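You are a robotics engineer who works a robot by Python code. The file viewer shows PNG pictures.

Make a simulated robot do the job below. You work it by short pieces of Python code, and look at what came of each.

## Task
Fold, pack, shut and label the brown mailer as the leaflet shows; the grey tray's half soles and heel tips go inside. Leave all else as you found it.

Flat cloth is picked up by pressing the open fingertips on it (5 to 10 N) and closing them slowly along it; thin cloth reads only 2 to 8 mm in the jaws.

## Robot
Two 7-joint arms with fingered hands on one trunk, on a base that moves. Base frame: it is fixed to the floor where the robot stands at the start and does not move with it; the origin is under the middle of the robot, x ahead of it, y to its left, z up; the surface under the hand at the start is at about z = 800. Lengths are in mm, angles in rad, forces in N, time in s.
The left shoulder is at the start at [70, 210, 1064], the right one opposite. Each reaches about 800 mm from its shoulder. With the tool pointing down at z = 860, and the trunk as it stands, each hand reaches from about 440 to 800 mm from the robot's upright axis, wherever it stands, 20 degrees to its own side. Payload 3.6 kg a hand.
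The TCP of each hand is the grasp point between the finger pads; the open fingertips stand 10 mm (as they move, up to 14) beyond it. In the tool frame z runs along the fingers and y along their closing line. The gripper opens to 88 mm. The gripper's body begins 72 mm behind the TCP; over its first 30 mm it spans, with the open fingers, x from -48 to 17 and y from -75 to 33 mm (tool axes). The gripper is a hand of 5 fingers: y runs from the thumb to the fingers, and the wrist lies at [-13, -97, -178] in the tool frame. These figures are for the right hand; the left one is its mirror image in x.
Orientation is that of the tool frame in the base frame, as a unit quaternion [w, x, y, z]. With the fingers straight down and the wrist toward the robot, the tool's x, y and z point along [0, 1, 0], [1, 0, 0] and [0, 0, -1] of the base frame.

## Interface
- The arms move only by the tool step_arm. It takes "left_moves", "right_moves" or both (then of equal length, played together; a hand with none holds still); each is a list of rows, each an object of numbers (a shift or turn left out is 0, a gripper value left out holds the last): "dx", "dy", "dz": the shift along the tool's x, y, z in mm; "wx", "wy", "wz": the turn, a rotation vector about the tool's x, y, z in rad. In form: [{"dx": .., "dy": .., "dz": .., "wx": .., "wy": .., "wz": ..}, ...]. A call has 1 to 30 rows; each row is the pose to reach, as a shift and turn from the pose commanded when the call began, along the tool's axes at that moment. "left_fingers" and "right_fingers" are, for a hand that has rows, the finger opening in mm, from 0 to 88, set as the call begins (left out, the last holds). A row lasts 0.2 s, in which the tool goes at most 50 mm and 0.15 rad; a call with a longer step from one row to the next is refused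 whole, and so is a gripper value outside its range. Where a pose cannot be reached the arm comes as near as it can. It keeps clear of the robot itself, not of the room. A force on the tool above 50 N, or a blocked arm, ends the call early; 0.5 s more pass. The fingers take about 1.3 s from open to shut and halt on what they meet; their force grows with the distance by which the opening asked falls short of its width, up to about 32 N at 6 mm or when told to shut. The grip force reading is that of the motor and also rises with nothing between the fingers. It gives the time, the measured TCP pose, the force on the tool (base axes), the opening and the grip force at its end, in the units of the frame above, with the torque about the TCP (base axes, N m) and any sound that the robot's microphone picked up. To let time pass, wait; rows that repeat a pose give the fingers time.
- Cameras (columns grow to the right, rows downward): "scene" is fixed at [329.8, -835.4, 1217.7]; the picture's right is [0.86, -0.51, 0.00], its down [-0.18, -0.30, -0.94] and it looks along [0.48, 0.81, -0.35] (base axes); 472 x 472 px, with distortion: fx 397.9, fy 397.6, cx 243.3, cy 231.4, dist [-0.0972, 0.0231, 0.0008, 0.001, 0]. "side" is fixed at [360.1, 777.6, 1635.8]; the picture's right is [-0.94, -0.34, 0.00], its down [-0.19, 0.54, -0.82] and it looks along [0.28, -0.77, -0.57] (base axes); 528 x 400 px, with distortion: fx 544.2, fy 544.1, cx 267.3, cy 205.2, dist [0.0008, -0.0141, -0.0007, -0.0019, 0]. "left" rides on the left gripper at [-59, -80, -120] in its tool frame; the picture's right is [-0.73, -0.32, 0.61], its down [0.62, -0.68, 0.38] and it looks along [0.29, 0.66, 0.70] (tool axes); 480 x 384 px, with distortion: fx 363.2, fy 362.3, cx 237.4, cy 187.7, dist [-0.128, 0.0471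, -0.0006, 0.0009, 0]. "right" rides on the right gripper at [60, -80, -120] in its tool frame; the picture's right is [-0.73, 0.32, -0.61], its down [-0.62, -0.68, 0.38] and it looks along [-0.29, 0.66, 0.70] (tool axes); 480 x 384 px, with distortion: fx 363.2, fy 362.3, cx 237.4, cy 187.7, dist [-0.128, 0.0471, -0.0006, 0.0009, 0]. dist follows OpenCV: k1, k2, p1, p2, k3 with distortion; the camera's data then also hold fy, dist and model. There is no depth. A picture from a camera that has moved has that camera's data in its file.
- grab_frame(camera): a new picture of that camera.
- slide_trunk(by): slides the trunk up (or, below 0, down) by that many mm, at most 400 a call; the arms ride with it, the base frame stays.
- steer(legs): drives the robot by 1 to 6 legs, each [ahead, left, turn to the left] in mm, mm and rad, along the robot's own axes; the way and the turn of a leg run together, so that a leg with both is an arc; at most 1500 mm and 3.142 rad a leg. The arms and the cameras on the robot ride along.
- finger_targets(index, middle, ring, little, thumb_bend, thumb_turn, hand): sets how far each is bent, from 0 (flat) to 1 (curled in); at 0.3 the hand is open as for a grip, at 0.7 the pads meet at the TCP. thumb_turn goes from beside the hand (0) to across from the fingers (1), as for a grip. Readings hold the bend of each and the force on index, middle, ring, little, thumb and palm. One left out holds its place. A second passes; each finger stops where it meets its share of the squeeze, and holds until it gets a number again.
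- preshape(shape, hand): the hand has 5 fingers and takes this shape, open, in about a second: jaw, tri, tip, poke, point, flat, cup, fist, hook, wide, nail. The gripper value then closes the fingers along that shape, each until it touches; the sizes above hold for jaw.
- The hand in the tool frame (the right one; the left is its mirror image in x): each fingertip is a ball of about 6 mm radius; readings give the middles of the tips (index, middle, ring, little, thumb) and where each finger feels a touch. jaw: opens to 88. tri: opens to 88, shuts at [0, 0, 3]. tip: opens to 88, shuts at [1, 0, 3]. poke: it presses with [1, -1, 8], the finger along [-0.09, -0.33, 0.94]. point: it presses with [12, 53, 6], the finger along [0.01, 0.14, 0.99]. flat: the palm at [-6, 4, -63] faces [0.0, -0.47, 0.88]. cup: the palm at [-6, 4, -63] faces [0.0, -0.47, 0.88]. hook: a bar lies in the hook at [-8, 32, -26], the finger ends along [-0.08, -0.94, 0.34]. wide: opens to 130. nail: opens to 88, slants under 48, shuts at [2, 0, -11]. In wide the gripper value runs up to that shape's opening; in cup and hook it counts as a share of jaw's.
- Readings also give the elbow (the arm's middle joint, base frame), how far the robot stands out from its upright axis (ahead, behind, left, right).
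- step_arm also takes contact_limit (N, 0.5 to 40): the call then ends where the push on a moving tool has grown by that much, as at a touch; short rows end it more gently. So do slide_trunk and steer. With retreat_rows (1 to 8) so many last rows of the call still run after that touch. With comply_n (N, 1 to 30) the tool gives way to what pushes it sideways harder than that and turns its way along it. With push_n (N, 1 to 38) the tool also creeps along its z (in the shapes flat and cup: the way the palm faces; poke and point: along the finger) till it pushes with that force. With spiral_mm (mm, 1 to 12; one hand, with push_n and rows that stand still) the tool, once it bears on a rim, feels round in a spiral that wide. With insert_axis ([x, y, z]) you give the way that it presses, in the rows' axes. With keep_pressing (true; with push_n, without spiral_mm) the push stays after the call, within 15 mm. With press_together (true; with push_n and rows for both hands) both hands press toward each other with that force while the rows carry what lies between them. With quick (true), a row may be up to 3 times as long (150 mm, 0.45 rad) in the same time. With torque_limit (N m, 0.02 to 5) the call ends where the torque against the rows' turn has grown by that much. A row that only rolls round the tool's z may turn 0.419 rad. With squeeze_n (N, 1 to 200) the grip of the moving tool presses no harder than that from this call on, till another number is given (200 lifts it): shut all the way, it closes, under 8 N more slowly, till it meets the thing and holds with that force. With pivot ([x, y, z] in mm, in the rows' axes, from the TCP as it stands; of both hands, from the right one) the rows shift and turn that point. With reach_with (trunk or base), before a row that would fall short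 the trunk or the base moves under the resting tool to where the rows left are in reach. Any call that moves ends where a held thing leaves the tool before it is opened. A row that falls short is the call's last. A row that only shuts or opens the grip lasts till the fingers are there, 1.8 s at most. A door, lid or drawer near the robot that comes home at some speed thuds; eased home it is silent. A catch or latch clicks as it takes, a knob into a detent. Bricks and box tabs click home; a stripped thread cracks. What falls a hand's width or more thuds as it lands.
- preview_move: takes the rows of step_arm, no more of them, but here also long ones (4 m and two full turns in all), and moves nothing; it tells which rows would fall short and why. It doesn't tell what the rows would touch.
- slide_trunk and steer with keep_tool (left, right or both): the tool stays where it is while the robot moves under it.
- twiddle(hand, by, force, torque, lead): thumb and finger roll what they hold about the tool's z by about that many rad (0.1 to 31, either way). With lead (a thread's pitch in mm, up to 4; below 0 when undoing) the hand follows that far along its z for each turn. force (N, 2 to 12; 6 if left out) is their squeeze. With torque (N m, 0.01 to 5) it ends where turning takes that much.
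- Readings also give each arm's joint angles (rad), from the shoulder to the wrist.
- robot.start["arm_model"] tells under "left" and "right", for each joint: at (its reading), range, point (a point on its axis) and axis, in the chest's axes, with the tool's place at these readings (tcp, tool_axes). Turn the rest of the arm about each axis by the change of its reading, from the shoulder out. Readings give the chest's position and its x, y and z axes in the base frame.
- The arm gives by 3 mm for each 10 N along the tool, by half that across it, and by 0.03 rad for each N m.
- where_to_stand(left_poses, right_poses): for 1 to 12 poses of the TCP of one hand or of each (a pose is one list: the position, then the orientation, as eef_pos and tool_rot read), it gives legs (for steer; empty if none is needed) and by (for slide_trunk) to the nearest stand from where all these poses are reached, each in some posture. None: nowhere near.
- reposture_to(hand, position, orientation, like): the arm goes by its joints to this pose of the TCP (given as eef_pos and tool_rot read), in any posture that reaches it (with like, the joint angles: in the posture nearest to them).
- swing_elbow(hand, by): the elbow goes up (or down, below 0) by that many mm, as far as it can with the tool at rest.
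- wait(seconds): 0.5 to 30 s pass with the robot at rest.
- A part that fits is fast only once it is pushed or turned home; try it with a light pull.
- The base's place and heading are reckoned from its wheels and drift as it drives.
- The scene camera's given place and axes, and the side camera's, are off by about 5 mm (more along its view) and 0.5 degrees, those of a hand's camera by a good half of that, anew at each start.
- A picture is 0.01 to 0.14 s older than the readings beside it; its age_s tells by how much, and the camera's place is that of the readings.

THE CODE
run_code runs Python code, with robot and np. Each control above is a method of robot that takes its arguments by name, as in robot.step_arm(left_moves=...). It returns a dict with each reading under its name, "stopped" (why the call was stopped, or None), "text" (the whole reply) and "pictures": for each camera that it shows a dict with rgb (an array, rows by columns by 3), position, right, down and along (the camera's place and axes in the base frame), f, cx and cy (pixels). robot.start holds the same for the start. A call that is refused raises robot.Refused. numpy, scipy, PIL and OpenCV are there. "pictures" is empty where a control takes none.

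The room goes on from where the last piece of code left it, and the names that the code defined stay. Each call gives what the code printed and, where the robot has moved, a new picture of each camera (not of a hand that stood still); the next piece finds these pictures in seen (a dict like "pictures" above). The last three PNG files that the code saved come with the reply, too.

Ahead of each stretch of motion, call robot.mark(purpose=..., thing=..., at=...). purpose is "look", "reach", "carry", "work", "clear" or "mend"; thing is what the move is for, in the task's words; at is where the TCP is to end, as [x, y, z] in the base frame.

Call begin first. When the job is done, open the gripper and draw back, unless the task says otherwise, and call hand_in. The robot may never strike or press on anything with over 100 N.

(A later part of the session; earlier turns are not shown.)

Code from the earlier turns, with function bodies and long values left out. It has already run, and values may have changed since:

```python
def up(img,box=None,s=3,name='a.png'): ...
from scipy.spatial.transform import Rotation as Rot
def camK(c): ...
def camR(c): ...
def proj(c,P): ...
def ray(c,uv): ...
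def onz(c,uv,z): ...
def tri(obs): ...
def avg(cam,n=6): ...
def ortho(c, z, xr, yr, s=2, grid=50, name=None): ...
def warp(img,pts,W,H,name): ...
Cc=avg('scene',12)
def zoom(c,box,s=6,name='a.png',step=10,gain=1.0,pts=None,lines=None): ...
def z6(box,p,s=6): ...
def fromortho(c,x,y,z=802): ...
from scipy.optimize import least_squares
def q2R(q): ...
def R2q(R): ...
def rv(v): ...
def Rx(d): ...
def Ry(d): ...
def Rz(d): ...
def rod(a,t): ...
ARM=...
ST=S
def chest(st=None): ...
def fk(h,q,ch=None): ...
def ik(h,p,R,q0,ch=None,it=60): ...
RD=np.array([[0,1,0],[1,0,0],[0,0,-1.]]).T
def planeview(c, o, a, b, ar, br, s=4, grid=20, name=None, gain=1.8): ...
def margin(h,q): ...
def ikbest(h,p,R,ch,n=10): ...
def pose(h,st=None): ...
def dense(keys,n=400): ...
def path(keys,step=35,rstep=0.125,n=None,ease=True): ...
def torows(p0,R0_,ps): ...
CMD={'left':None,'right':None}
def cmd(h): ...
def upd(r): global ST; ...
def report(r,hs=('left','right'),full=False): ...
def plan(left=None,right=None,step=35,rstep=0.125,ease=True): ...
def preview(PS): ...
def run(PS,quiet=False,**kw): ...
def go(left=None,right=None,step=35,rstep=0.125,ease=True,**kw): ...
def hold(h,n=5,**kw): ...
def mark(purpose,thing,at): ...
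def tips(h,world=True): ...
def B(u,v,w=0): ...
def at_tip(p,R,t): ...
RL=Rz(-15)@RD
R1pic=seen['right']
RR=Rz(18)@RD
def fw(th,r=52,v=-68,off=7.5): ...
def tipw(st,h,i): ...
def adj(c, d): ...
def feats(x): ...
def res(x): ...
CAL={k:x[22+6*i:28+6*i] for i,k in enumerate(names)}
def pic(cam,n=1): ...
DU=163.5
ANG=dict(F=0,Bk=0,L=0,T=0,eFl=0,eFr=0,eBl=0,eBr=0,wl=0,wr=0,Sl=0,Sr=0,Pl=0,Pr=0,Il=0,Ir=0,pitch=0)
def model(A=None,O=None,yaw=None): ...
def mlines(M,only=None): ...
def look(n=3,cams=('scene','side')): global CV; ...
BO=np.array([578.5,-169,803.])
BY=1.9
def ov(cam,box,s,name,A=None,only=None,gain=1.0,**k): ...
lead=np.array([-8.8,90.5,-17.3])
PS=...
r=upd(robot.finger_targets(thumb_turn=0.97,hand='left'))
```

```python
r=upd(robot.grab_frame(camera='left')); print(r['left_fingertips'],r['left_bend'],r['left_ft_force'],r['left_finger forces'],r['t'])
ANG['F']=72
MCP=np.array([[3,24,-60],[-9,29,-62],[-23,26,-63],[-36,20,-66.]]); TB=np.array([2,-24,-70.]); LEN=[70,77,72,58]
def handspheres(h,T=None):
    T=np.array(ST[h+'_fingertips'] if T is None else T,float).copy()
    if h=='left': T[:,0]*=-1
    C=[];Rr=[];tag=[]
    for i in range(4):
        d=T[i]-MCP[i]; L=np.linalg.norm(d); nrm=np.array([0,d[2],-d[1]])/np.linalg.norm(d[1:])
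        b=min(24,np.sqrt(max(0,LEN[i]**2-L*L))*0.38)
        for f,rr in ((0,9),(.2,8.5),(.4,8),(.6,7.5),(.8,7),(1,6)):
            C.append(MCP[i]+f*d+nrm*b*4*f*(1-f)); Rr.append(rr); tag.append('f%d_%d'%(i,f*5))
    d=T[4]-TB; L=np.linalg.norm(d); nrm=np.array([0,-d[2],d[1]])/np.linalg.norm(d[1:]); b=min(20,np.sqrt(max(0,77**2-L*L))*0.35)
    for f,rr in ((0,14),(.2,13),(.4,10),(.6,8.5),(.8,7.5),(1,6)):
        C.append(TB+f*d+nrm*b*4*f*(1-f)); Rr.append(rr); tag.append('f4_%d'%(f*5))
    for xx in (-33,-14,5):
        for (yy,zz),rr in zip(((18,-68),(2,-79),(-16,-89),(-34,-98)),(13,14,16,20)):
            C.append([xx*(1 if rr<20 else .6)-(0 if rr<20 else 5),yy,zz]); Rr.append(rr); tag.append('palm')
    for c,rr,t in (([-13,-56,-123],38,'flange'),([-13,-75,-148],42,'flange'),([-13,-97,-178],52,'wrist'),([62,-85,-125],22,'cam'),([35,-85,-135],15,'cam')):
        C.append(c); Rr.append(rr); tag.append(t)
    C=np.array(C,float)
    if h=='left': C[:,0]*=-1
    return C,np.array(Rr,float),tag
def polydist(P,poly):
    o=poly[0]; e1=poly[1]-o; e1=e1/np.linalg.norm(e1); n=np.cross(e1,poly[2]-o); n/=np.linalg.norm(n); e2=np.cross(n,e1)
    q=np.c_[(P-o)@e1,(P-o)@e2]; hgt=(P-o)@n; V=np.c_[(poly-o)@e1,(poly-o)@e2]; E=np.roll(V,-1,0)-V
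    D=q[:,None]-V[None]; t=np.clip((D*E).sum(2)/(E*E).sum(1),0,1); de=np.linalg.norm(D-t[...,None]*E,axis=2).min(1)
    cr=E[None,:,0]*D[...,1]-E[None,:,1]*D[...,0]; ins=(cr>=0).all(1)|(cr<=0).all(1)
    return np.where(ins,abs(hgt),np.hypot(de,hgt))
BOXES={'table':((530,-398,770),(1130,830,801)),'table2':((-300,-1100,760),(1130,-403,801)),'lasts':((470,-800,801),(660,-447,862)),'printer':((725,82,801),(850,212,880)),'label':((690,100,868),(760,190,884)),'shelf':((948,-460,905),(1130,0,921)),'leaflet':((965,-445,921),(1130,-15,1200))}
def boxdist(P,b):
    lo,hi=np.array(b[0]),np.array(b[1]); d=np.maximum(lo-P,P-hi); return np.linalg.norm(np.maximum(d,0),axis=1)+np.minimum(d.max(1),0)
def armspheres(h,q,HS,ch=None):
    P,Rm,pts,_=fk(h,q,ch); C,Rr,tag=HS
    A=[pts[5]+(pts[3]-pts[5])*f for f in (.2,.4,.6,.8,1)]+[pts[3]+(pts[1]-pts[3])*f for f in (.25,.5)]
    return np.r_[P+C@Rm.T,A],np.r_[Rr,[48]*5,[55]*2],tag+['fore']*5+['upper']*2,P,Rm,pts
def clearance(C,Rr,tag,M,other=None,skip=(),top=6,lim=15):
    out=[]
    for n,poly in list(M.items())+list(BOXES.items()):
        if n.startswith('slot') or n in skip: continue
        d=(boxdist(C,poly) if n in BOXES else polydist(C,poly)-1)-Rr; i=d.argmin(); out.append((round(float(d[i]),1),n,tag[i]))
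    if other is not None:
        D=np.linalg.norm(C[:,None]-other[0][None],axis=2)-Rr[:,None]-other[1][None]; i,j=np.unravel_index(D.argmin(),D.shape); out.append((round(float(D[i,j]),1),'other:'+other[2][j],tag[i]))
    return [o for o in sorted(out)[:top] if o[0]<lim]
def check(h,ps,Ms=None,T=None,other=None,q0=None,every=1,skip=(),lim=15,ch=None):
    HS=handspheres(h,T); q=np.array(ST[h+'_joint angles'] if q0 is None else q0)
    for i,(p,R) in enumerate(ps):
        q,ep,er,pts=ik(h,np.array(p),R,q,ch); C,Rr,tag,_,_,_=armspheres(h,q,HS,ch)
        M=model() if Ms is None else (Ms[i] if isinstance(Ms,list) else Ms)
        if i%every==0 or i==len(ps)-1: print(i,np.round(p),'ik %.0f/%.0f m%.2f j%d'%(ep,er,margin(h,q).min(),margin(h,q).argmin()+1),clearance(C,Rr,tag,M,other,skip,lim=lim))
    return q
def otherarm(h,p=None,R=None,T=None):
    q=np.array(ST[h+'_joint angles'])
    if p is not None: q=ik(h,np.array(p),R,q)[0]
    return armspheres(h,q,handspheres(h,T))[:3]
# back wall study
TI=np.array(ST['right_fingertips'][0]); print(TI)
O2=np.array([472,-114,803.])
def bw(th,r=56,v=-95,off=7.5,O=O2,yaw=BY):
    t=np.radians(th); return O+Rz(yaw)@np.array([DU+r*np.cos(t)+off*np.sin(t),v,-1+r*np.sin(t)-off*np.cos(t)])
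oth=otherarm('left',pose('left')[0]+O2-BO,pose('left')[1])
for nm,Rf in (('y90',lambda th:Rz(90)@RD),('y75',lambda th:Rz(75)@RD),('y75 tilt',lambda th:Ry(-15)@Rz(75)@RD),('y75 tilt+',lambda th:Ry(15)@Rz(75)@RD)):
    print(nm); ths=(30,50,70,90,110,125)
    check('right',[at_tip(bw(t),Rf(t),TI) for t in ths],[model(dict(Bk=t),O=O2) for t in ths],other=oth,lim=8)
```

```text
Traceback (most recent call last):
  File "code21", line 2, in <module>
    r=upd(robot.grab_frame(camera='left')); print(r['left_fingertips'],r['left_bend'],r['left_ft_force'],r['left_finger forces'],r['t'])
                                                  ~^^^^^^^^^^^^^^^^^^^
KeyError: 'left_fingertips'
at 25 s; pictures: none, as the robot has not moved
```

```python
ANG['F']=72
MCP=np.array([[3,24,-60],[-9,29,-62],[-23,26,-63],[-36,20,-66.]]); TB=np.array([2,-24,-70.]); LEN=[70,77,72,58]
def handspheres(h,T=None):
    T=np.array(ST[h+'_fingertips'] if T is None else T,float).copy()
    if h=='left': T[:,0]*=-1
    C=[];Rr=[];tag=[]
    for i in range(4):
        d=T[i]-MCP[i]; L=np.linalg.norm(d); nrm=np.array([0,d[2],-d[1]])/np.linalg.norm(d[1:])
        b=min(24,np.sqrt(max(0,LEN[i]**2-L*L))*0.38)
        for f,rr in ((0,9),(.2,8.5),(.4,8),(.6,7.5),(.8,7),(1,6)):
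            C.append(MCP[i]+f*d+nrm*b*4*f*(1-f)); Rr.append(rr); tag.append('f%d_%d'%(i,f*5))
    d=T[4]-TB; L=np.linalg.norm(d); nrm=np.array([0,-d[2],d[1]])/np.linalg.norm(d[1:]); b=min(20,np.sqrt(max(0,77**2-L*L))*0.35)
    for f,rr in ((0,14),(.2,13),(.4,10),(.6,8.5),(.8,7.5),(1,6)):
        C.append(TB+f*d+nrm*b*4*f*(1-f)); Rr.append(rr); tag.append('f4_%d'%(f*5))
    for xx in (-33,-14,5):
        for (yy,zz),rr in zip(((18,-68),(2,-79),(-16,-89),(-34,-98)),(13,14,16,20)):
            C.append([xx*(1 if rr<20 else .6)-(0 if rr<20 else 5),yy,zz]); Rr.append(rr); tag.append('palm')
    for c,rr,t in (([-13,-56,-123],38,'flange'),([-13,-75,-148],42,'flange'),([-13,-97,-178],52,'wrist'),([62,-85,-125],22,'cam'),([35,-85,-135],15,'cam')):
        C.append(c); Rr.append(rr); tag.append(t)
    C=np.array(C,float)
    if h=='left': C[:,0]*=-1
    return C,np.array(Rr,float),tag
def polydist(P,poly):
    o=poly[0]; e1=poly[1]-o; e1=e1/np.linalg.norm(e1); n=np.cross(e1,poly[2]-o); n/=np.linalg.norm(n); e2=np.cross(n,e1)
    q=np.c_[(P-o)@e1,(P-o)@e2]; hgt=(P-o)@n; V=np.c_[(poly-o)@e1,(poly-o)@e2]; E=np.roll(V,-1,0)-V
    D=q[:,None]-V[None]; t=np.clip((D*E).sum(2)/(E*E).sum(1),0,1); de=np.linalg.norm(D-t[...,None]*E,axis=2).min(1)
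    cr=E[None,:,0]*D[...,1]-E[None,:,1]*D[...,0]; ins=(cr>=0).all(1)|(cr<=0).all(1)
    return np.where(ins,abs(hgt),np.hypot(de,hgt))
BOXES={'table':((530,-398,770),(1130,830,801)),'table2':((-300,-1100,760),(1130,-403,801)),'lasts':((470,-800,801),(660,-447,862)),'printer':((725,82,801),(850,212,880)),'label':((690,100,868),(760,190,884)),'shelf':((948,-460,905),(1130,0,921)),'leaflet':((965,-445,921),(1130,-15,1200))}
def boxdist(P,b):
    lo,hi=np.array(b[0]),np.array(b[1]); d=np.maximum(lo-P,P-hi); return np.linalg.norm(np.maximum(d,0),axis=1)+np.minimum(d.max(1),0)
def armspheres(h,q,HS,ch=None):
    P,Rm,pts,_=fk(h,q,ch); C,Rr,tag=HS
    A=[pts[5]+(pts[3]-pts[5])*f for f in (.2,.4,.6,.8,1)]+[pts[3]+(pts[1]-pts[3])*f for f in (.25,.5)]
    return np.r_[P+C@Rm.T,A],np.r_[Rr,[48]*5,[55]*2],tag+['fore']*5+['upper']*2,P,Rm,pts
def clearance(C,Rr,tag,M,other=None,skip=(),top=6,lim=15):
    out=[]
    for n,poly in list(M.items())+list(BOXES.items()):
        if n.startswith('slot') or n in skip: continue
        d=(boxdist(C,poly) if n in BOXES else polydist(C,poly)-1)-Rr; i=d.argmin(); out.append((round(float(d[i]),1),n,tag[i]))
    if other is not None:
        D=np.linalg.norm(C[:,None]-other[0][None],axis=2)-Rr[:,None]-other[1][None]; i,j=np.unravel_index(D.argmin(),D.shape); out.append((round(float(D[i,j]),1),'other:'+other[2][j],tag[i]))
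    return [o for o in sorted(out)[:top] if o[0]<lim]
def check(h,ps,Ms=None,T=None,other=None,q0=None,every=1,skip=(),lim=15,ch=None):
    HS=handspheres(h,T); q=np.array(ST[h+'_joint angles'] if q0 is None else q0)
    for i,(p,R) in enumerate(ps):
        q,ep,er,pts=ik(h,np.array(p),R,q,ch); C,Rr,tag,_,_,_=armspheres(h,q,HS,ch)
        M=model() if Ms is None else (Ms[i] if isinstance(Ms,list) else Ms)
        if i%every==0 or i==len(ps)-1: print(i,np.round(p),'ik %.0f/%.0f m%.2f j%d'%(ep,er,margin(h,q).min(),margin(h,q).argmin()+1),clearance(C,Rr,tag,M,other,skip,lim=lim))
    return q
def otherarm(h,p=None,R=None,T=None):
    q=np.array(ST[h+'_joint angles'])
    if p is not None: q=ik(h,np.array(p),R,q)[0]
    return armspheres(h,q,handspheres(h,T))[:3]
TI=np.array(ST['right_fingertips'][0]); print(TI)
O2=np.array([472,-114,803.])
def bw(th,r=56,v=-95,off=7.5,O=O2,yaw=BY):
    t=np.radians(th); return O+Rz(yaw)@np.array([DU+r*np.cos(t)+off*np.sin(t),v,-1+r*np.sin(t)-off*np.cos(t)])
oth=otherarm('left',pose('left')[0]+O2-BO,pose('left')[1])
for nm,Rf in (('y90',lambda th:Rz(90)@RD),('y75',lambda th:Rz(75)@RD),('y75 tilt',lambda th:Ry(-15)@Rz(75)@RD),('y75 tilt+',lambda th:Ry(15)@Rz(75)@RD)):
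    print(nm); ths=(30,50,70,90,110,125)
    check('right',[at_tip(bw(t),Rf(t),TI) for t in ths],[model(dict(Bk=t),O=O2) for t in ths],other=oth,lim=8)
```

```text
[  8.5  80.1 -19. ]
y90
0 [ 699. -282.  805.] ik 104/12 m0.03 j2 []
1 [ 689. -282.  821.] ik 91/10 m0.03 j2 []
2 [ 673. -283.  833.] ik 77/9 m0.03 j2 []
3 [ 655. -283.  839.] ik 62/7 m0.03 j2 [(3.0, 'wr', 'palm')]
4 [ 635. -284.  838.] ik 49/6 m0.03 j2 [(-11.1, 'wr', 'palm')]
5 [ 621. -284.  833.] ik 42/5 m0.03 j2 [(-7.6, 'wr', 'f0_2'), (-5.3, 'L', 'f0_3')]
y75
0 [ 678. -281.  805.] ik 75/8 m0.03 j2 []
1 [ 668. -282.  821.] ik 62/7 m0.03 j2 []
2 [ 652. -282.  833.] ik 47/5 m0.03 j2 []
3 [ 634. -283.  839.] ik 32/4 m0.03 j2 [(-10.1, 'wr', 'palm')]
4 [ 614. -283.  838.] ik 20/2 m0.03 j2 [(-8.9, 'wr', 'palm'), (-4.5, 'L', 'f0_3'), (-1.4, 'Bk', 'f0_5')]
5 [ 600. -284.  833.] ik 12/1 m0.03 j2 [(-5.2, 'Bk', 'f0_5'), (-2.6, 'L', 'f0_4'), (0.0, 'wr', 'f0_3'), (6.0, 'eBr', 'f1_3')]
y75 tilt
0 [ 684. -281.  802.] ik 57/5 m0.03 j2 []
1 [ 673. -282.  818.] ik 42/4 m0.03 j2 []
2 [ 658. -282.  830.] ik 26/2 m0.03 j2 []
3 [ 639. -283.  836.] ik 11/1 m0.03 j2 [(-9.9, 'wr', 'f2_0'), (-5.7, 'Bk', 'f0_5'), (-1.9, 'L', 'f0_4'), (2.2, 'eBr', 'f1_3')]
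4 [ 619. -283.  836.] ik 0/0 m0.04 j1 [(-10.9, 'wr', 'palm'), (-3.7, 'L', 'f0_3'), (-2.6, 'Bk', 'f0_3'), (-1.6, 'eBr', 'f1_3')]
5 [ 605. -284.  831.] ik 0/0 m0.07 j1 [(-3.9, 'wr', 'palm'), (-0.1, 'Bk', 'f0_5'), (1.0, 'L', 'f0_3'), (1.5, 'eBr', 'f1_3')]
y75 tilt+
0 [ 674. -281.  808.] ik 98/12 m0.03 j2 []
1 [ 663. -282.  825.] ik 85/10 m0.03 j2 []
2 [ 648. -282.  837.] ik 72/9 m0.03 j2 []
3 [ 629. -283.  843.] ik 58/7 m0.03 j2 [(4.1, 'wr', 'palm')]
4 [ 609. -283.  842.] ik 45/6 m0.03 j2 [(-12.3, 'wr', 'palm')]
5 [ 596. -284.  837.] ik 38/5 m0.03 j2 [(-8.0, 'L', 'f0_3'), (-7.8, 'wr', 'f0_3')]
at 25 s; pictures: none, as the robot has not moved
```

```python
import time
def optpose(h,tipw_,tipt,M,q0,ch=None,other=None,T=None,free=('f0_5','f0_4'),want=None,qprev=None,Rprev=None,Rpref=None,wpref=0,nfev=25,skip=()):
    HS=handspheres(h,T); rg=ARM[h]['rg']; want=want or {}
    tags=HS[2]+['fore']*5+['upper']*2
    need=np.array([-50 if t==free[0] else (0 if t in free else (4 if t[0]=='f' and t[1].isdigit() else 10 if t=='palm' else 18)) for t in tags])
    obs_=[(n,p) for n,p in M.items() if not n.startswith('slot') and n not in skip]
    def f(q):
        C,Rr,tag,P,Rm,pts=armspheres(h,q,HS,ch); r=[(P+Rm@tipt-tipw_)*2]
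        for n,poly in obs_:
            d=polydist(C,poly)-1-Rr; r.append([want.get(n,1)*np.sqrt((np.maximum(0,need-d)**2).sum()+1e-6)])
        for n,b in BOXES.items():
            d=boxdist(C,b)-Rr; r.append([2*np.sqrt((np.maximum(0,np.maximum(need,0)+3-d)**2).sum()+1e-6)])
        if other is not None:
            D=(np.linalg.norm(C[:,None]-other[0][None],axis=2)-Rr[:,None]-other[1][None]).min(1); r.append([np.sqrt((np.maximum(0,20-D)**2).sum()+1e-6)])
        r.append(60*np.maximum(0,0.25-np.minimum(q-rg[:,0],rg[:,1]-q))); r.append([60*max(0,0.45-q[3])])
        if qprev is not None: r.append(2*(q-qprev))
        if Rprev is not None: r.append(12*Rot.from_matrix(Rm@Rprev.T).as_rotvec())
        if Rpref is not None: r.append(wpref*Rot.from_matrix(Rm@Rpref.T).as_rotvec())
        return np.concatenate(r)
    s=least_squares(f,np.clip(q0,rg[:,0]+.02,rg[:,1]-.02),bounds=(rg[:,0],rg[:,1]),max_nfev=nfev,diff_step=1e-4)
    C,Rr,tag,P,Rm,pts=armspheres(h,s.x,HS,ch)
    return s.x,P,Rm,s.cost,clearance(C,Rr,tag,M,other,lim=4)
def desc(R):
    e=Rot.from_matrix(R@RD.T).as_euler('ZYX',degrees=True); return 'yaw %.0f pitch %.0f roll %.0f'%tuple(e)
def CH(dx=0,dy=0,dz=0,hd=0): return (np.array([2+dx,-1+dy,1065.+dz]),Rz(hd))
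t0=time.time()
for st in ((0,0,0),(0,0,120),(50,-80,120),(50,-80,200)):
    ch=CH(*st); print(st); Rp=Rz(85)@RD
    q=ikbest('right',*at_tip(bw(90),Rp,TI),ch,6)[1]
    for t in (90,125,50):
        q_,P,Rm,c,cl=optpose('right',bw(t),TI,model(dict(Bk=t),O=O2),q,ch,oth,Rprev=Rp,want=dict(wr=.5,eBr=.5))
        if t==90: q,Rp=q_,Rm
        print('  ',t,desc(Rm),'cost %.0f'%c,np.round(q_,2).tolist(),cl)
print(time.time()-t0)
```

```text
(0, 0, 0)
   90 yaw 79 pitch -12 roll -5 cost 100 [1.61, 0.56, -2.32, 0.59, 0.0, 1.22, 1.31] [(-3.0, 'wr', 'f0_2'), (-2.8, 'Bk', 'f0_3'), (-2.2, 'eBr', 'f0_3'), (-0.2, 'L', 'f0_3')]
   125 yaw 94 pitch 4 roll -10 cost 14 [1.77, 0.6, -2.31, 0.82, -0.36, 1.17, 1.28] [(-0.1, 'eBr', 'f4_5'), (0.2, 'Bk', 'f0_5')]
   50 yaw 66 pitch -2 roll -15 cost 22 [1.78, 0.71, -2.27, 1.09, -0.48, 0.65, 1.71] [(-4.6, 'Bk', 'f0_4'), (3.5, 'eBr', 'f2_2')]
(0, 0, 120)
   90 yaw 79 pitch -11 roll -14 cost 148 [1.09, 0.51, -1.05, 0.43, 2.07, -1.17, -1.9] [(-5.0, 'Bk', 'f0_3'), (-4.6, 'wr', 'f0_2'), (-3.9, 'eBr', 'f0_3'), (-1.6, 'L', 'f0_3')]
   125 yaw 79 pitch -9 roll -7 cost 8 [1.02, 0.65, -1.1, 0.72, 2.04, -1.17, -1.69] [(-0.0, 'eBr', 'f4_3'), (0.3, 'Bk', 'f0_5'), (3.6, 'L', 'f0_3'), (3.7, 'wr', 'f0_3')]
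   50 yaw 69 pitch -3 roll -21 cost 18 [0.93, 0.62, -0.91, 0.88, 1.63, -0.87, -1.45] [(-4.5, 'Bk', 'f0_4'), (3.9, 'eBr', 'f2_3')]
(50, -80, 120)
   90 yaw 77 pitch -10 roll 10 cost 42 [1.23, 0.54, -1.66, 0.69, -0.65, 1.17, 1.63] [(-0.8, 'eBr', 'f4_2'), (-0.1, 'wr', 'f0_2'), (0.1, 'Bk', 'f0_3'), (1.6, 'L', 'f0_3')]
   125 yaw 91 pitch 4 roll 6 cost 11 [1.38, 0.56, -1.85, 0.88, -0.82, 1.17, 1.66] [(-0.1, 'eBr', 'f4_5'), (0.2, 'Bk', 'f0_5')]
   50 yaw 61 pitch 2 roll -4 cost 29 [1.39, 0.71, -1.89, 1.24, -1.12, 0.58, 2.3] [(-4.9, 'Bk', 'f0_4'), (3.0, 'eBr', 'f2_2'), (3.3, 'L', 'f0_4')]
(50, -80, 200)
   90 yaw 79 pitch -7 roll 2 cost 113 [1.24, 0.03, 2.35, 0.44, 1.75, 1.31, 1.01] [(-2.3, 'wr', 'f0_2'), (-0.8, 'Bk', 'f0_3'), (-0.0, 'eBr', 'f4_3'), (0.5, 'L', 'f0_3')]
   125 yaw 89 pitch 9 roll 1 cost 18 [1.45, -0.2, 2.35, 0.88, 1.52, 1.21, 0.82] [(0.1, 'Bk', 'f0_5'), (1.2, 'eBr', 'f4_5')]
   50 yaw 71 pitch 3 roll -7 cost 27 [1.38, -0.18, 2.32, 0.84, 1.86, 1.05, 0.86] [(-5.2, 'Bk', 'f0_4'), (2.2, 'L', 'f0_4'), (2.4, 'eBr', 'f2_3')]
14.713128328323364
at 25 s; pictures: none, as the robot has not moved
```

```python
QN={'right':[np.array([1.2,0.6,-1.6,1.2,-0.7,1.0,1.6]),np.array([1.0,0.6,-1.1,1.0,2.0,-1.1,-1.6])],'left':[np.array([1.2,0.6,-1.6,1.2,-0.7,1.0,1.6]),np.array([1.0,0.6,-1.1,1.0,2.0,-1.1,-1.6]),np.array(ST['left_joint angles'])]}
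def ikmargin(h,p,R,ch,q0):
    rg=ARM[h]['rg']
    def f(q):
        P,Rm,pts,_=fk(h,q,ch)
        return np.r_[(P-p),300*Rot.from_matrix(Rm@R.T).as_rotvec(),10*np.maximum(0,0.5-np.minimum(q-rg[:,0],rg[:,1]-q)),0.1*max(0,950-pts[3][2]),5*max(0,q[1]-1.3)]
    q=ik(h,np.array(p,float),R,q0,ch,30)[0]
    s=least_squares(f,q,bounds=(rg[:,0],rg[:,1]),max_nfev=12); e=np.linalg.norm(s.fun[:6])
    return s.x,(margin(h,s.x).min() if e<3 else -e)
tests=[('right','bw90',*at_tip(bw(90),Rz(85)@RD,TI)),('right','bw30',*at_tip(bw(30),Rz(70)@RD,TI)),
('right','C35',(555,-280,880),Rx(35)@Rz(90)@RD),('right','C20',(555,-260,860),Rx(20)@Rz(90)@RD),('right','C0',(575,-238,835),Rz(90)@RD),
('right','under',*at_tip((500,-340,790),Rz(45)@RD,TI)),('right','hold',(575,-150,812),Rz(15)@RD),
('left','C35',(555,52,880),Rx(-35)@Rz(-90)@RD),('left','C0',(575,10,835),Rz(-90)@RD),('left','under',*at_tip((500,112,790),Rz(-45)@RD,TI*[-1,1,1])),('left','see',(545,-52,820),Ry(-25)@Rz(-15)@RD)]
for st in ((0,0,0),(0,-100,0),(0,-100,80),(40,-100,0),(40,-100,80)):
    ch=CH(*st); print(st,' '.join('%s%s:%s'%(h[0],n,'/'.join('%.2f'%ikmargin(h,np.array(p,float),R,ch,q0)[1] for q0 in QN[h])) for h,n,p,R in tests))
```

```text
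(0, 0, 0) rbw90:-9.07/-9.67 rbw30:-7.25/-7.36 rC35:-10.95/-13.70 rC20:0.13/0.06 rC0:0.29/0.20 runder:0.51/0.63 rhold:-88.47/0.40 lC35:0.50/0.40/0.40 lC0:0.50/0.39/0.44 lunder:-43.36/0.39/0.39 lsee:0.22/0.02/0.21
(0, -100, 0) rbw90:0.17/0.11 rbw30:0.36/0.29 rC35:0.21/0.12 rC20:0.35/0.27 rC0:0.41/0.31 runder:0.20/0.55 rhold:-106.84/0.33 lC35:0.28/0.19/0.19 lC0:0.43/0.34/0.41 lunder:0.03/0.50/0.50 lsee:0.25/0.15/0.25
(0, -100, 80) rbw90:0.17/0.14 rbw30:-5.10/-5.18 rC35:0.20/0.11 rC20:0.41/0.32 rC0:0.49/0.34 runder:0.26/0.69 rhold:0.47/0.38 lC35:0.26/0.17/0.28 lC0:0.50/0.40/0.46 lunder:0.08/0.64/0.50 lsee:0.27/0.30/0.27
(40, -100, 0) rbw90:0.35/0.19 rbw30:0.50/0.42 rC35:0.30/0.20 rC20:0.47/0.32 rC0:0.50/0.38 runder:0.14/0.41 rhold:0.46/0.25 lC35:0.40/0.27/0.27 lC0:0.50/0.39/0.48 lunder:0.03/0.36/0.36 lsee:0.12/0.05/0.12
(40, -100, 80) rbw90:0.39/0.33 rbw30:0.53/0.43 rC35:0.31/0.20 rC20:0.49/0.40 rC0:0.52/0.47 runder:0.16/0.56 rhold:0.38/0.40 lC35:0.38/0.27/0.40 lC0:0.56/0.46/0.50 lunder:0.15/0.51/0.50 lsee:0.14/0.26/0.15
at 25 s; pictures: none, as the robot has not moved
```

```python
mark('reach','mailer back wall',[640,-350,960])
r=go(right=[(np.array([445,-258,880.]),Rz(22)@RD),(np.array([470,-275,965.]),Rz(30)@RD)],step=40)
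print(r['left_fingertips'],r['left_ft_force'],r['left_finger forces'])
r=upd(robot.slide_trunk(by=60,keep_tool='left')); CMD={'left':None,'right':None}; report(r)
r=upd(robot.steer(legs=[[30,-100,0]],keep_tool='left')); report(r); print(r['robot x, y, heading'],r['chest position'])
look(3,('scene','side','left'))
ov('scene',(120,220,380,400),4,'a.png')
ov('left',(0,0,480,384),2,'b.png')
```

```text
t 26.6 stopped None [] {'left_touch': [None, [10.0, 50.3, 8.3], None, None, None], "right joints allow a turn about the tool's z of": [1.745, -1.396]}
  right [470.6, -271.8, 967.3] F [0.1, 0.4, -0.2] w 39.6 ff [0.0, 0.1, 0.0, 0.0, 0.1, 0.0]  err [0.6 3.2 2.3] 0.1deg q [-0.27, 2.14, 0.25, 2.08, 1.96, -0.61, 0.11]
[[-5.9, 48.6, 1.8], [9.4, 48.3, 3.6], [23.7, 49.8, -0.6], [36.1, 47.6, -17.3], [-3.4, -51.3, 0.9]] [1.6, -1.4, 15.7] [0.0, 15.4, 0.0, 0.0, 0.1, 0.0]
t 28.2 stopped None [] {'left_touch': [None, [9.0, 49.9, 9.6], None, None, None]}
  left [653.3, -109.3, 810.2] F [1.4, -0.1, 17.6] w 84.8 ff [0.1, 17.0, 0.0, 0.0, 0.1, 0.0]  q [1.37, -0.15, -1.77, 0.74, 1.0, -0.83, 0.93]
  right [469.7, -272.8, 1025.9] F [-0.3, 0.1, 0.2] w 39.6 ff [0.0, 0.0, 0.1, 0.1, 0.1, 0.0]  q [-0.27, 2.15, 0.24, 2.08, 1.97, -0.61, 0.1]
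t 31.0 stopped None [] {'left_touch': [None, [9.6, 51.1, 9.9], None, None, [-4.9, -51.6, 6.5]]}
  left [652.6, -110.5, 811.2] F [2.7, -2.5, 15.3] w 84.8 ff [0.0, 14.4, 0.0, 0.0, 0.7, 0.1]  q [1.43, 0.26, -1.8, 1.32, 0.87, -0.89, 1.14]
  right [498.7, -373.1, 1025.5] F [0.7, -0.1, 0.4] w 39.6 ff [0.0, 0.0, 0.0, 0.1, 0.1, 0.1]  q [-0.26, 2.15, 0.24, 2.08, 1.98, -0.61, 0.1]
[30.0, -99.3, 0.001] [29.7, -99.7, 1121.3]
at 31 s; pictures: scene, right, left, side, a.png, b.png
```

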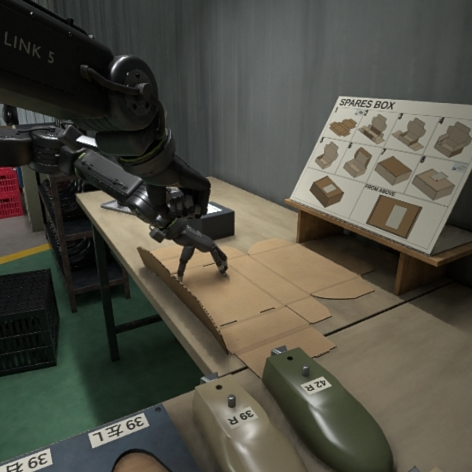

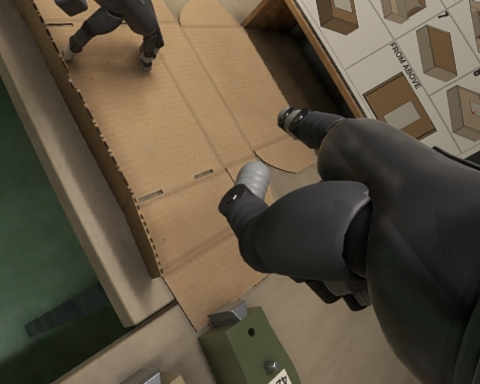

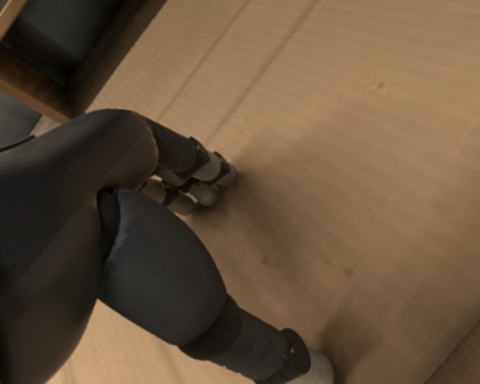

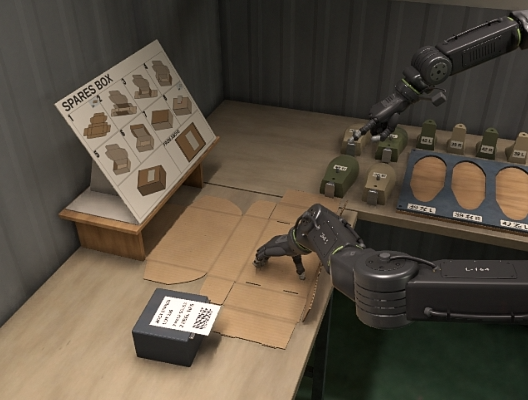

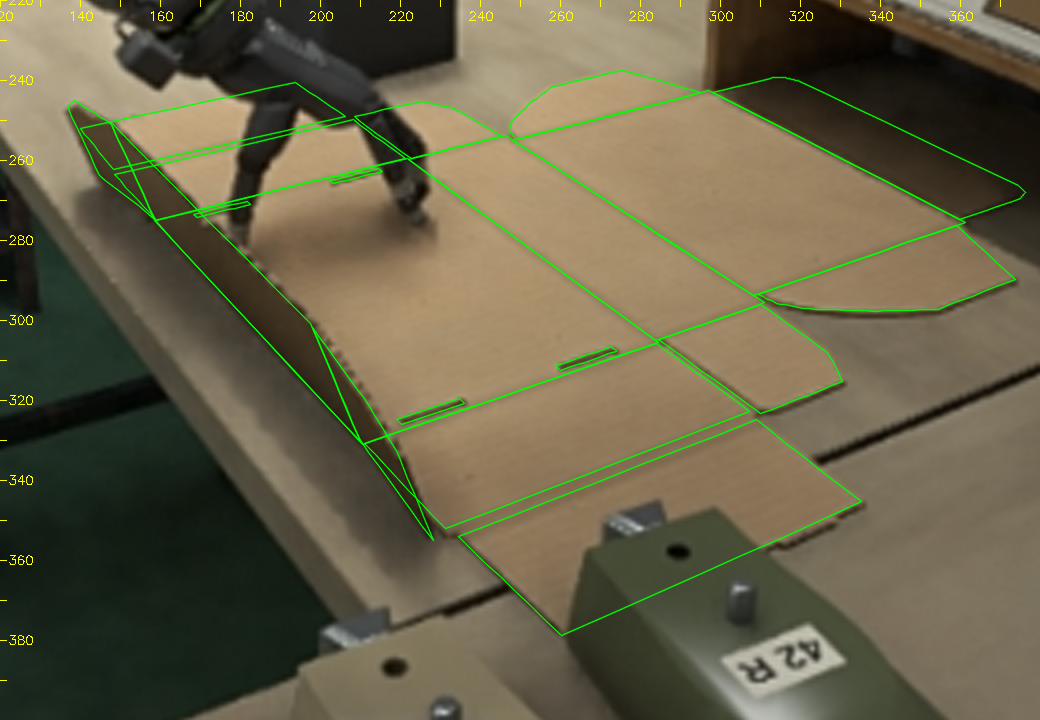

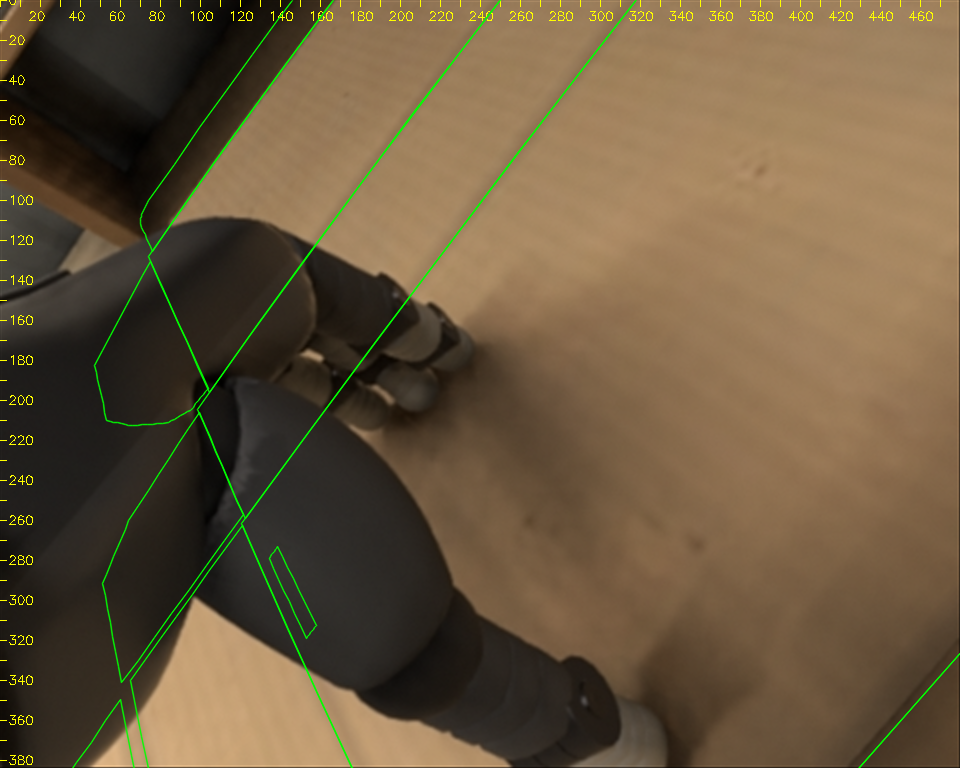

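```python
LEAF=pic('right',6)
pT=np.array([590,-380,1015.]); RT=Rz(55)@RD
qT,m=ikmargin('right',pT,RT,None,QN['right'][1]); print(np.round(qT,2).tolist(),m, fk('right',qT)[2][3])
q0=np.array(ST['right_joint angles'])
for f in np.linspace(0,1,6): P,Rm,pts,_=fk('right',q0+(qT-q0)*f); print(P,pts[3],desc(Rm))
try:
    r=upd(robot.reposture_to(hand='right',position=pT.tolist(),orientation=R2q(RT),like=qT.tolist())); CMD['right']=None; report(r)
except robot.Refused as e: print('refused',e)
```

```text
[1.88, 1.04, -1.79, 1.48, 2.07, -1.08, -0.61] 0.32897343870341733 [ 268.4 -560.4 1170.2]
[ 495.7 -370.9 1027.5] [ 167.8 -562.9 1281.3] yaw 30 pitch -0 roll -0
[ 492.6 -476.9 1036.2] [ 107.1 -598.6 1227. ] yaw 19 pitch -6 roll 4
[ 495.6 -505.5 1004.5] [ 101.7 -615.4 1156.3] yaw 17 pitch -9 roll 12
[ 524.1 -468.7  976.1] [ 147.4 -612.9 1109. ] yaw 26 pitch -10 roll 16
[ 560.1 -410.1  978.3] [ 215.7 -593.3 1112.7] yaw 41 pitch -9 roll 11
[ 590.  -380.1 1015. ] [ 268.4 -560.4 1170.2] yaw 55 pitch -0 roll -0
t 32.1 stopped stopped (left hand): the held thing left the tool; the commanded pose is now the measured one [] {'left_touch': [None, [7.0, 38.5, 12.3], None, None, None], 'stopped (left hand)': 'the held thing left the tool; the commanded pose is now the measured one'}
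  left [654.4, -110.3, 813.9] F [-0.1, -1.3, 1.5] w 84.8 ff [0.0, 2.1, 0.0, 0.0, 0.0, 0.0]  q [1.43, 0.26, -1.8, 1.33, 0.85, -0.89, 1.15]
  right [502.0, -384.1, 1029.5] F [-0.8, 0.8, -0.5] w 39.6 ff [0.0, 0.1, 0.1, 0.0, 0.1, 0.0]  q [-0.22, 2.12, 0.21, 2.07, 1.98, -0.62, 0.08]
at 32 s; pictures: scene, right, side
```

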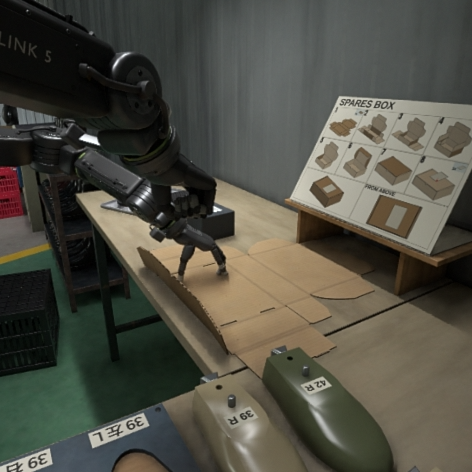

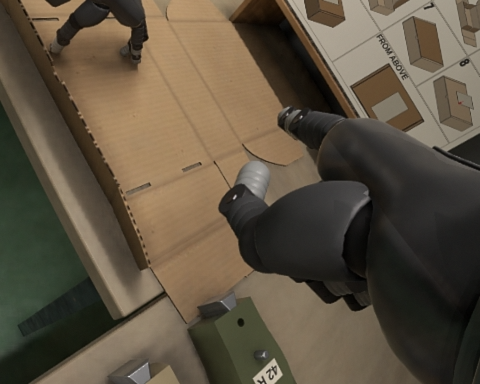

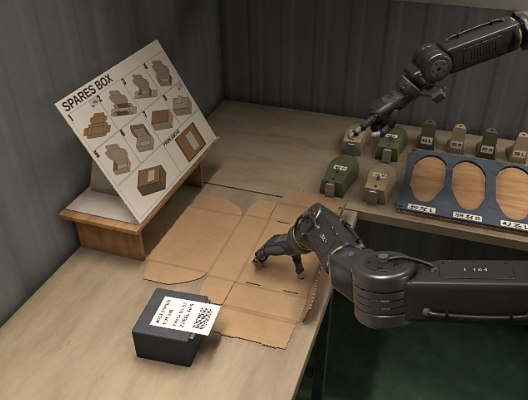

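```python
print(ST['left_fingertips'],ST['left_bend'],ST['chest position'])
CMD={'left':None,'right':None}
r=upd(robot.reposture_to(hand='right',position=pT.tolist(),orientation=R2q(RT),like=qT.tolist())); report(r)
print(ST['left_fingertips'],ST['left_bend'],ST['chest position']); print(tips('left'))
```

```text
[[-5.9, 48.6, 1.8], [9.0, 37.0, 4.5], [23.7, 49.8, -0.6], [36.1, 47.6, -17.3], [-3.6, -51.0, 0.8]] [0.3, 0.41, 0.3, 0.32, 0.35, 0.97] [32.7, -99.8, 1121.7]
t 35.7 stopped None [] {'left_touch': [None, [6.6, 39.1, 12.2], None, None, None]}
  left [654.7, -110.6, 813.7] F [1.5, -0.3, 2.5] w 84.7 ff [0.1, 2.2, 0.0, 0.0, 0.0, 0.0]  q [1.44, 0.26, -1.82, 1.33, 0.85, -0.88, 1.16]
  right [590.7, -379.9, 1014.6] F [-0.1, -0.9, -0.2] w 39.6 ff [0.1, 0.1, 0.0, 0.0, 0.0, 0.0]  q [1.8, 1.06, -1.66, 1.51, 2.01, -1.13, -0.57]
[[-5.9, 48.6, 1.8], [9.1, 38.2, 4.3], [23.7, 49.8, -0.6], [36.1, 47.6, -17.3], [-3.6, -51.0, 0.8]] [0.3, 0.4, 0.3, 0.32, 0.35, 0.97] [33.6, -100.5, 1121.7]
[[ 700.2 -128.8  813.9]
 [ 694.1 -111.7  811.1]
 [ 708.9 -100.5  816.5]
 [ 709.2  -87.9  833.2]
 [ 604.6 -100.9  810.7]]
at 36 s; pictures: scene, right, side
```

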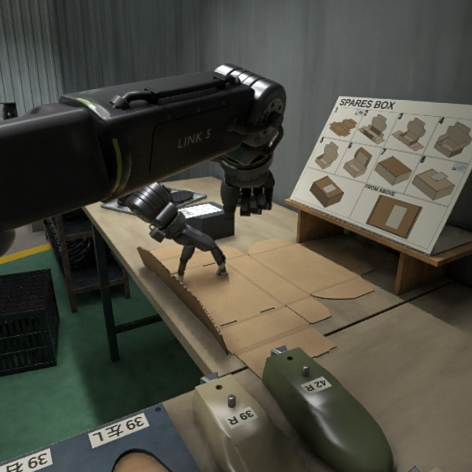

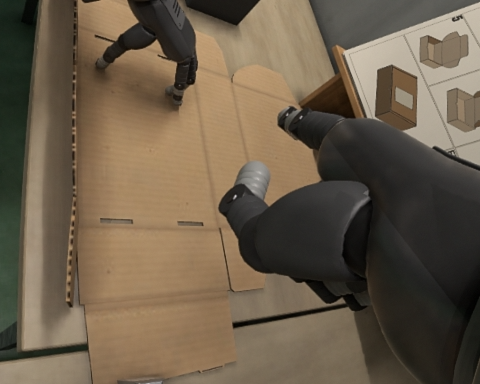

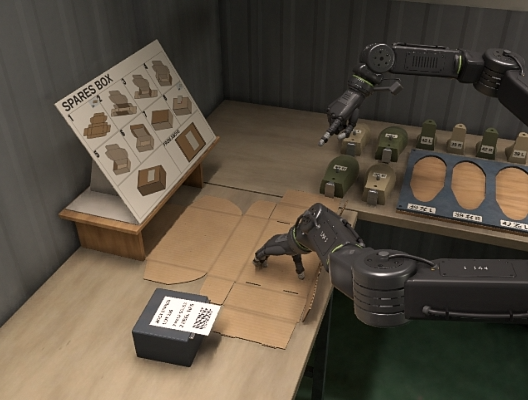

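```python
mark('carry','mailer blank',[548,-55,812])
p,R=pose('left')
r=run({'left':[(p+[0,0,1],RL)]*2},left_fingers=88)
print(ST['left_fingertips'],tips('left'))
r=run({'left':[(p+[0,0,-1],RL)]*2},push_n=5)
p,R=pose('left')
r=go(left=[(p+[-75,0,0],RL)],step=12,push_n=5)
print(ST['left_fingertips'],tips('left'))
look(3,('scene','side','left','right'))
ortho(CV['side'],803,(400,1030),(-480,200),1.6,name='a.png')
ortho(CV['right'],803,(400,1030),(-480,200),1.6,name='b.png')
```

```text
t 36.7 stopped None [] {"left joints allow a turn about the tool's z of": [1.222, -1.222]}
  left [654.9, -110.1, 814.0] F [-0.6, 0.0, -0.6] w 82.5 ff [0.1, 0.0, 0.1, 0.0, 0.0, 0.1]  err [ 0.2  0.5 -0.7] 0.3deg q [1.45, 0.25, -1.81, 1.3, 0.93, -0.89, 1.1]
[[-5.9, 48.6, 1.8], [8.7, 50.4, 2.8], [23.5, 50.5, 0.3], [35.8, 48.3, -16.3], [-0.5, -50.7, 1.0]] [[ 700.4 -128.3  812.4]
 [ 705.9 -114.6  811.3]
 [ 709.7 -100.3  813.8]
 [ 710.7  -87.8  830.4]
 [ 605.8  -97.6  812.8]]
t 37.6 stopped None [] {'left_touch': [None, [8.2, 53.1, 8.6], None, None, None], "left joints allow a turn about the tool's z of": [1.222, -1.222]}
  left [654.9, -111.3, 811.7] F [-0.9, 0.6, 6.2] w 82.2 ff [0.1, 6.0, 0.1, 0.1, 0.2, 0.0]  q [1.44, 0.25, -1.81, 1.3, 0.91, -0.88, 1.11]
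t 39.9 stopped None [] {'left_touch': [None, [9.0, 49.7, 10.1], None, None, [-4.8, -55.6, 5.2]], "left joints allow a turn about the tool's z of": [0.698, -1.571]}
  left [580.8, -110.7, 813.7] F [1.9, 0.7, 5.5] w 82.1 ff [0.0, 4.6, 0.1, 0.0, 3.0, 0.0]  q [1.43, 0.36, -1.8, 1.66, 0.77, -1.05, 1.32]
[[-5.9, 48.6, 1.8], [9.0, 46.9, 3.1], [23.5, 50.5, 0.3], [35.8, 48.3, -16.3], [-1.0, -50.2, 1.7]] [[ 626.2 -128.9  811.8]
 [ 628.4 -114.1  810.5]
 [ 635.7 -101.   813.2]
 [ 636.8  -88.5  829.8]
 [ 532.   -98.7  812.1]]
at 40 s; pictures: scene, left, side, a.png, b.png
```

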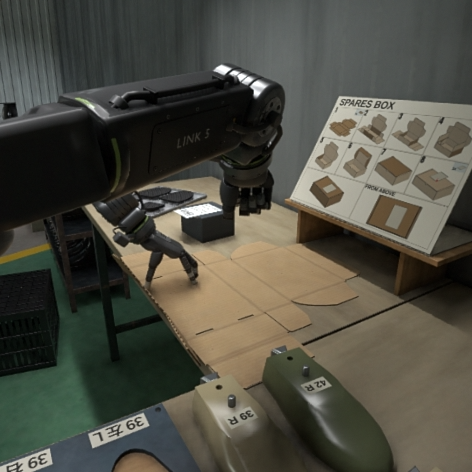

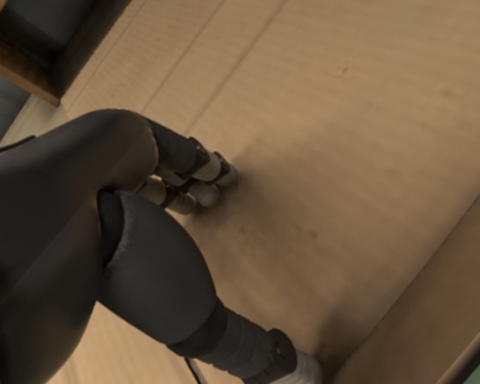

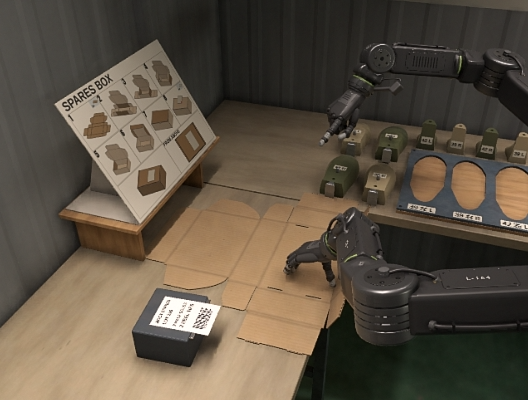

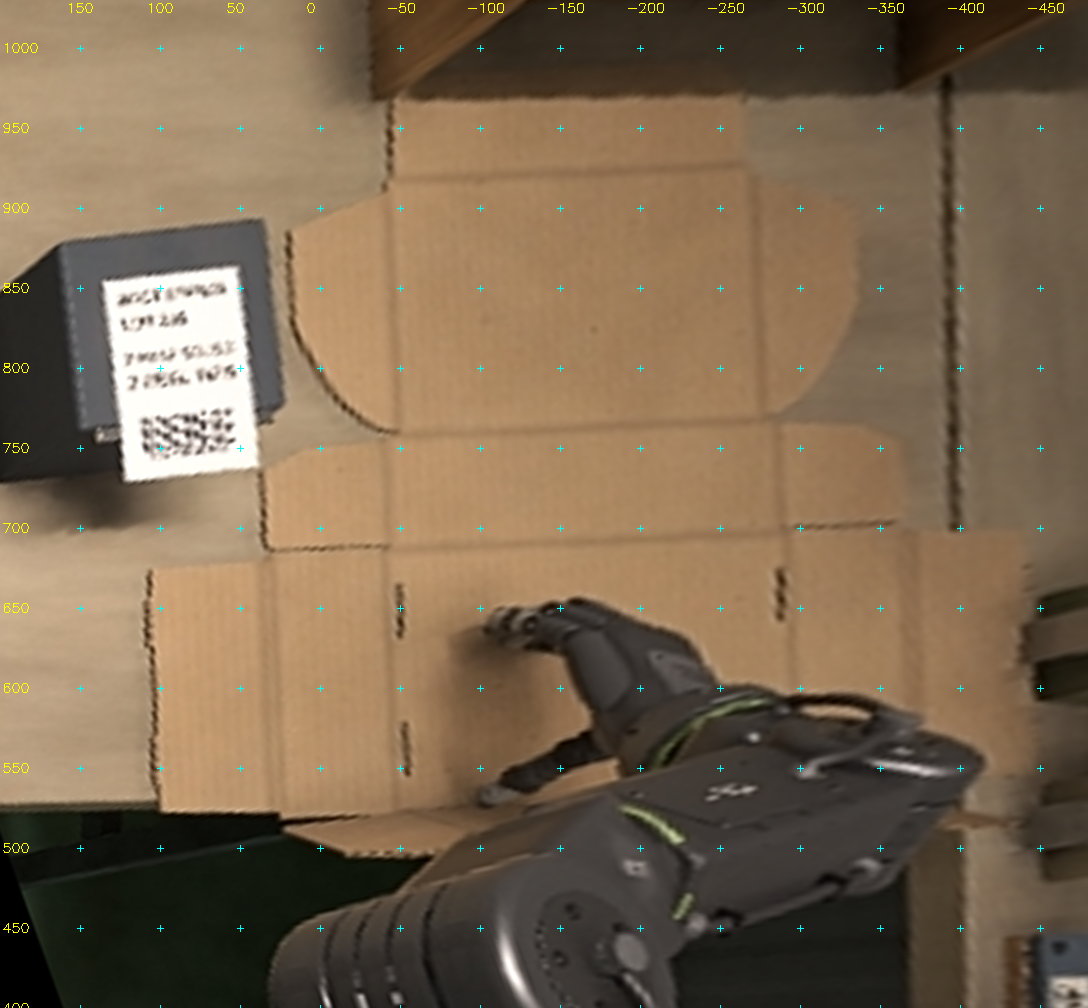

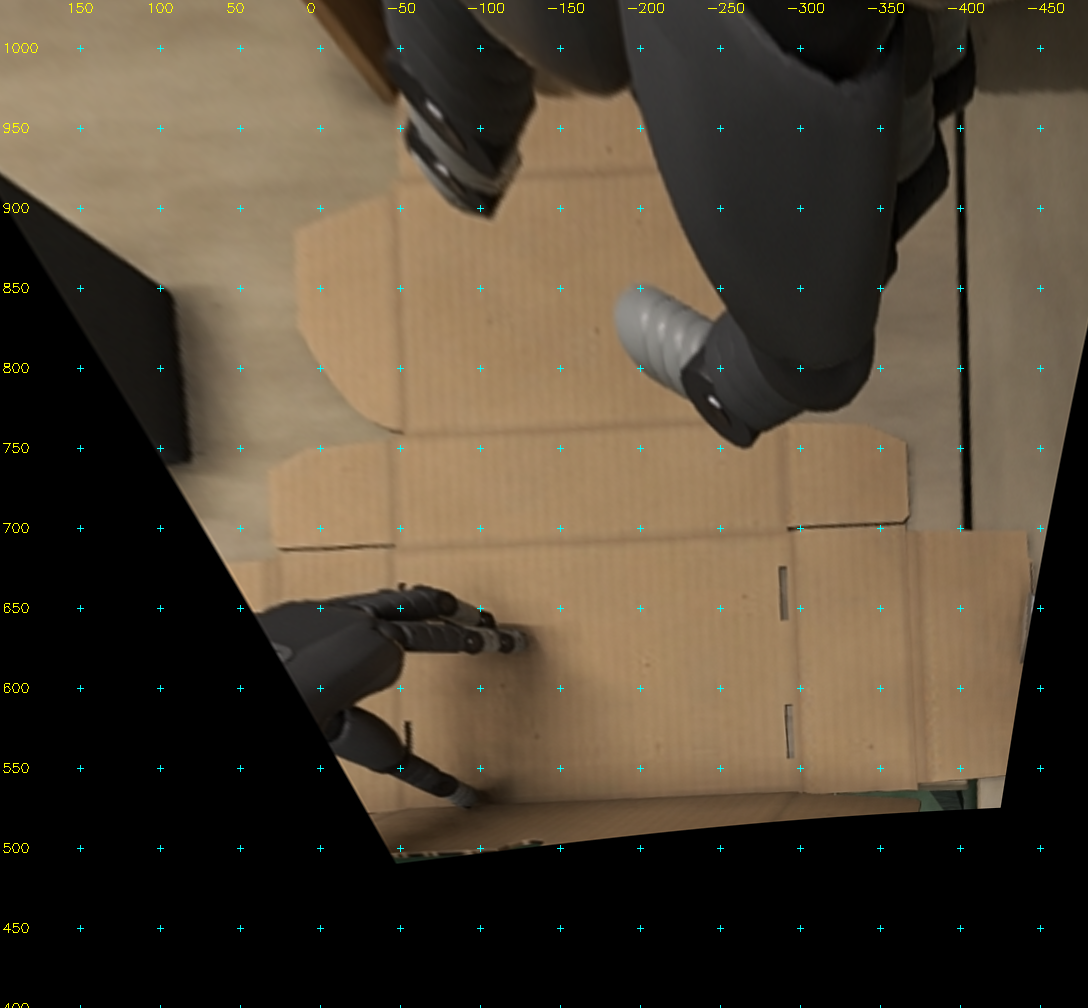

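```python
BO=np.array([529.5,-171,803.]); BY=2.3
ov('scene',(100,220,380,400),4,'a.png')
ov('right',(0,0,300,384),3,'b.png')
ov('side',(140,170,380,370),4.5,'c.png')
```

```text
at 40 s; pictures: a.png, b.png, c.png
```

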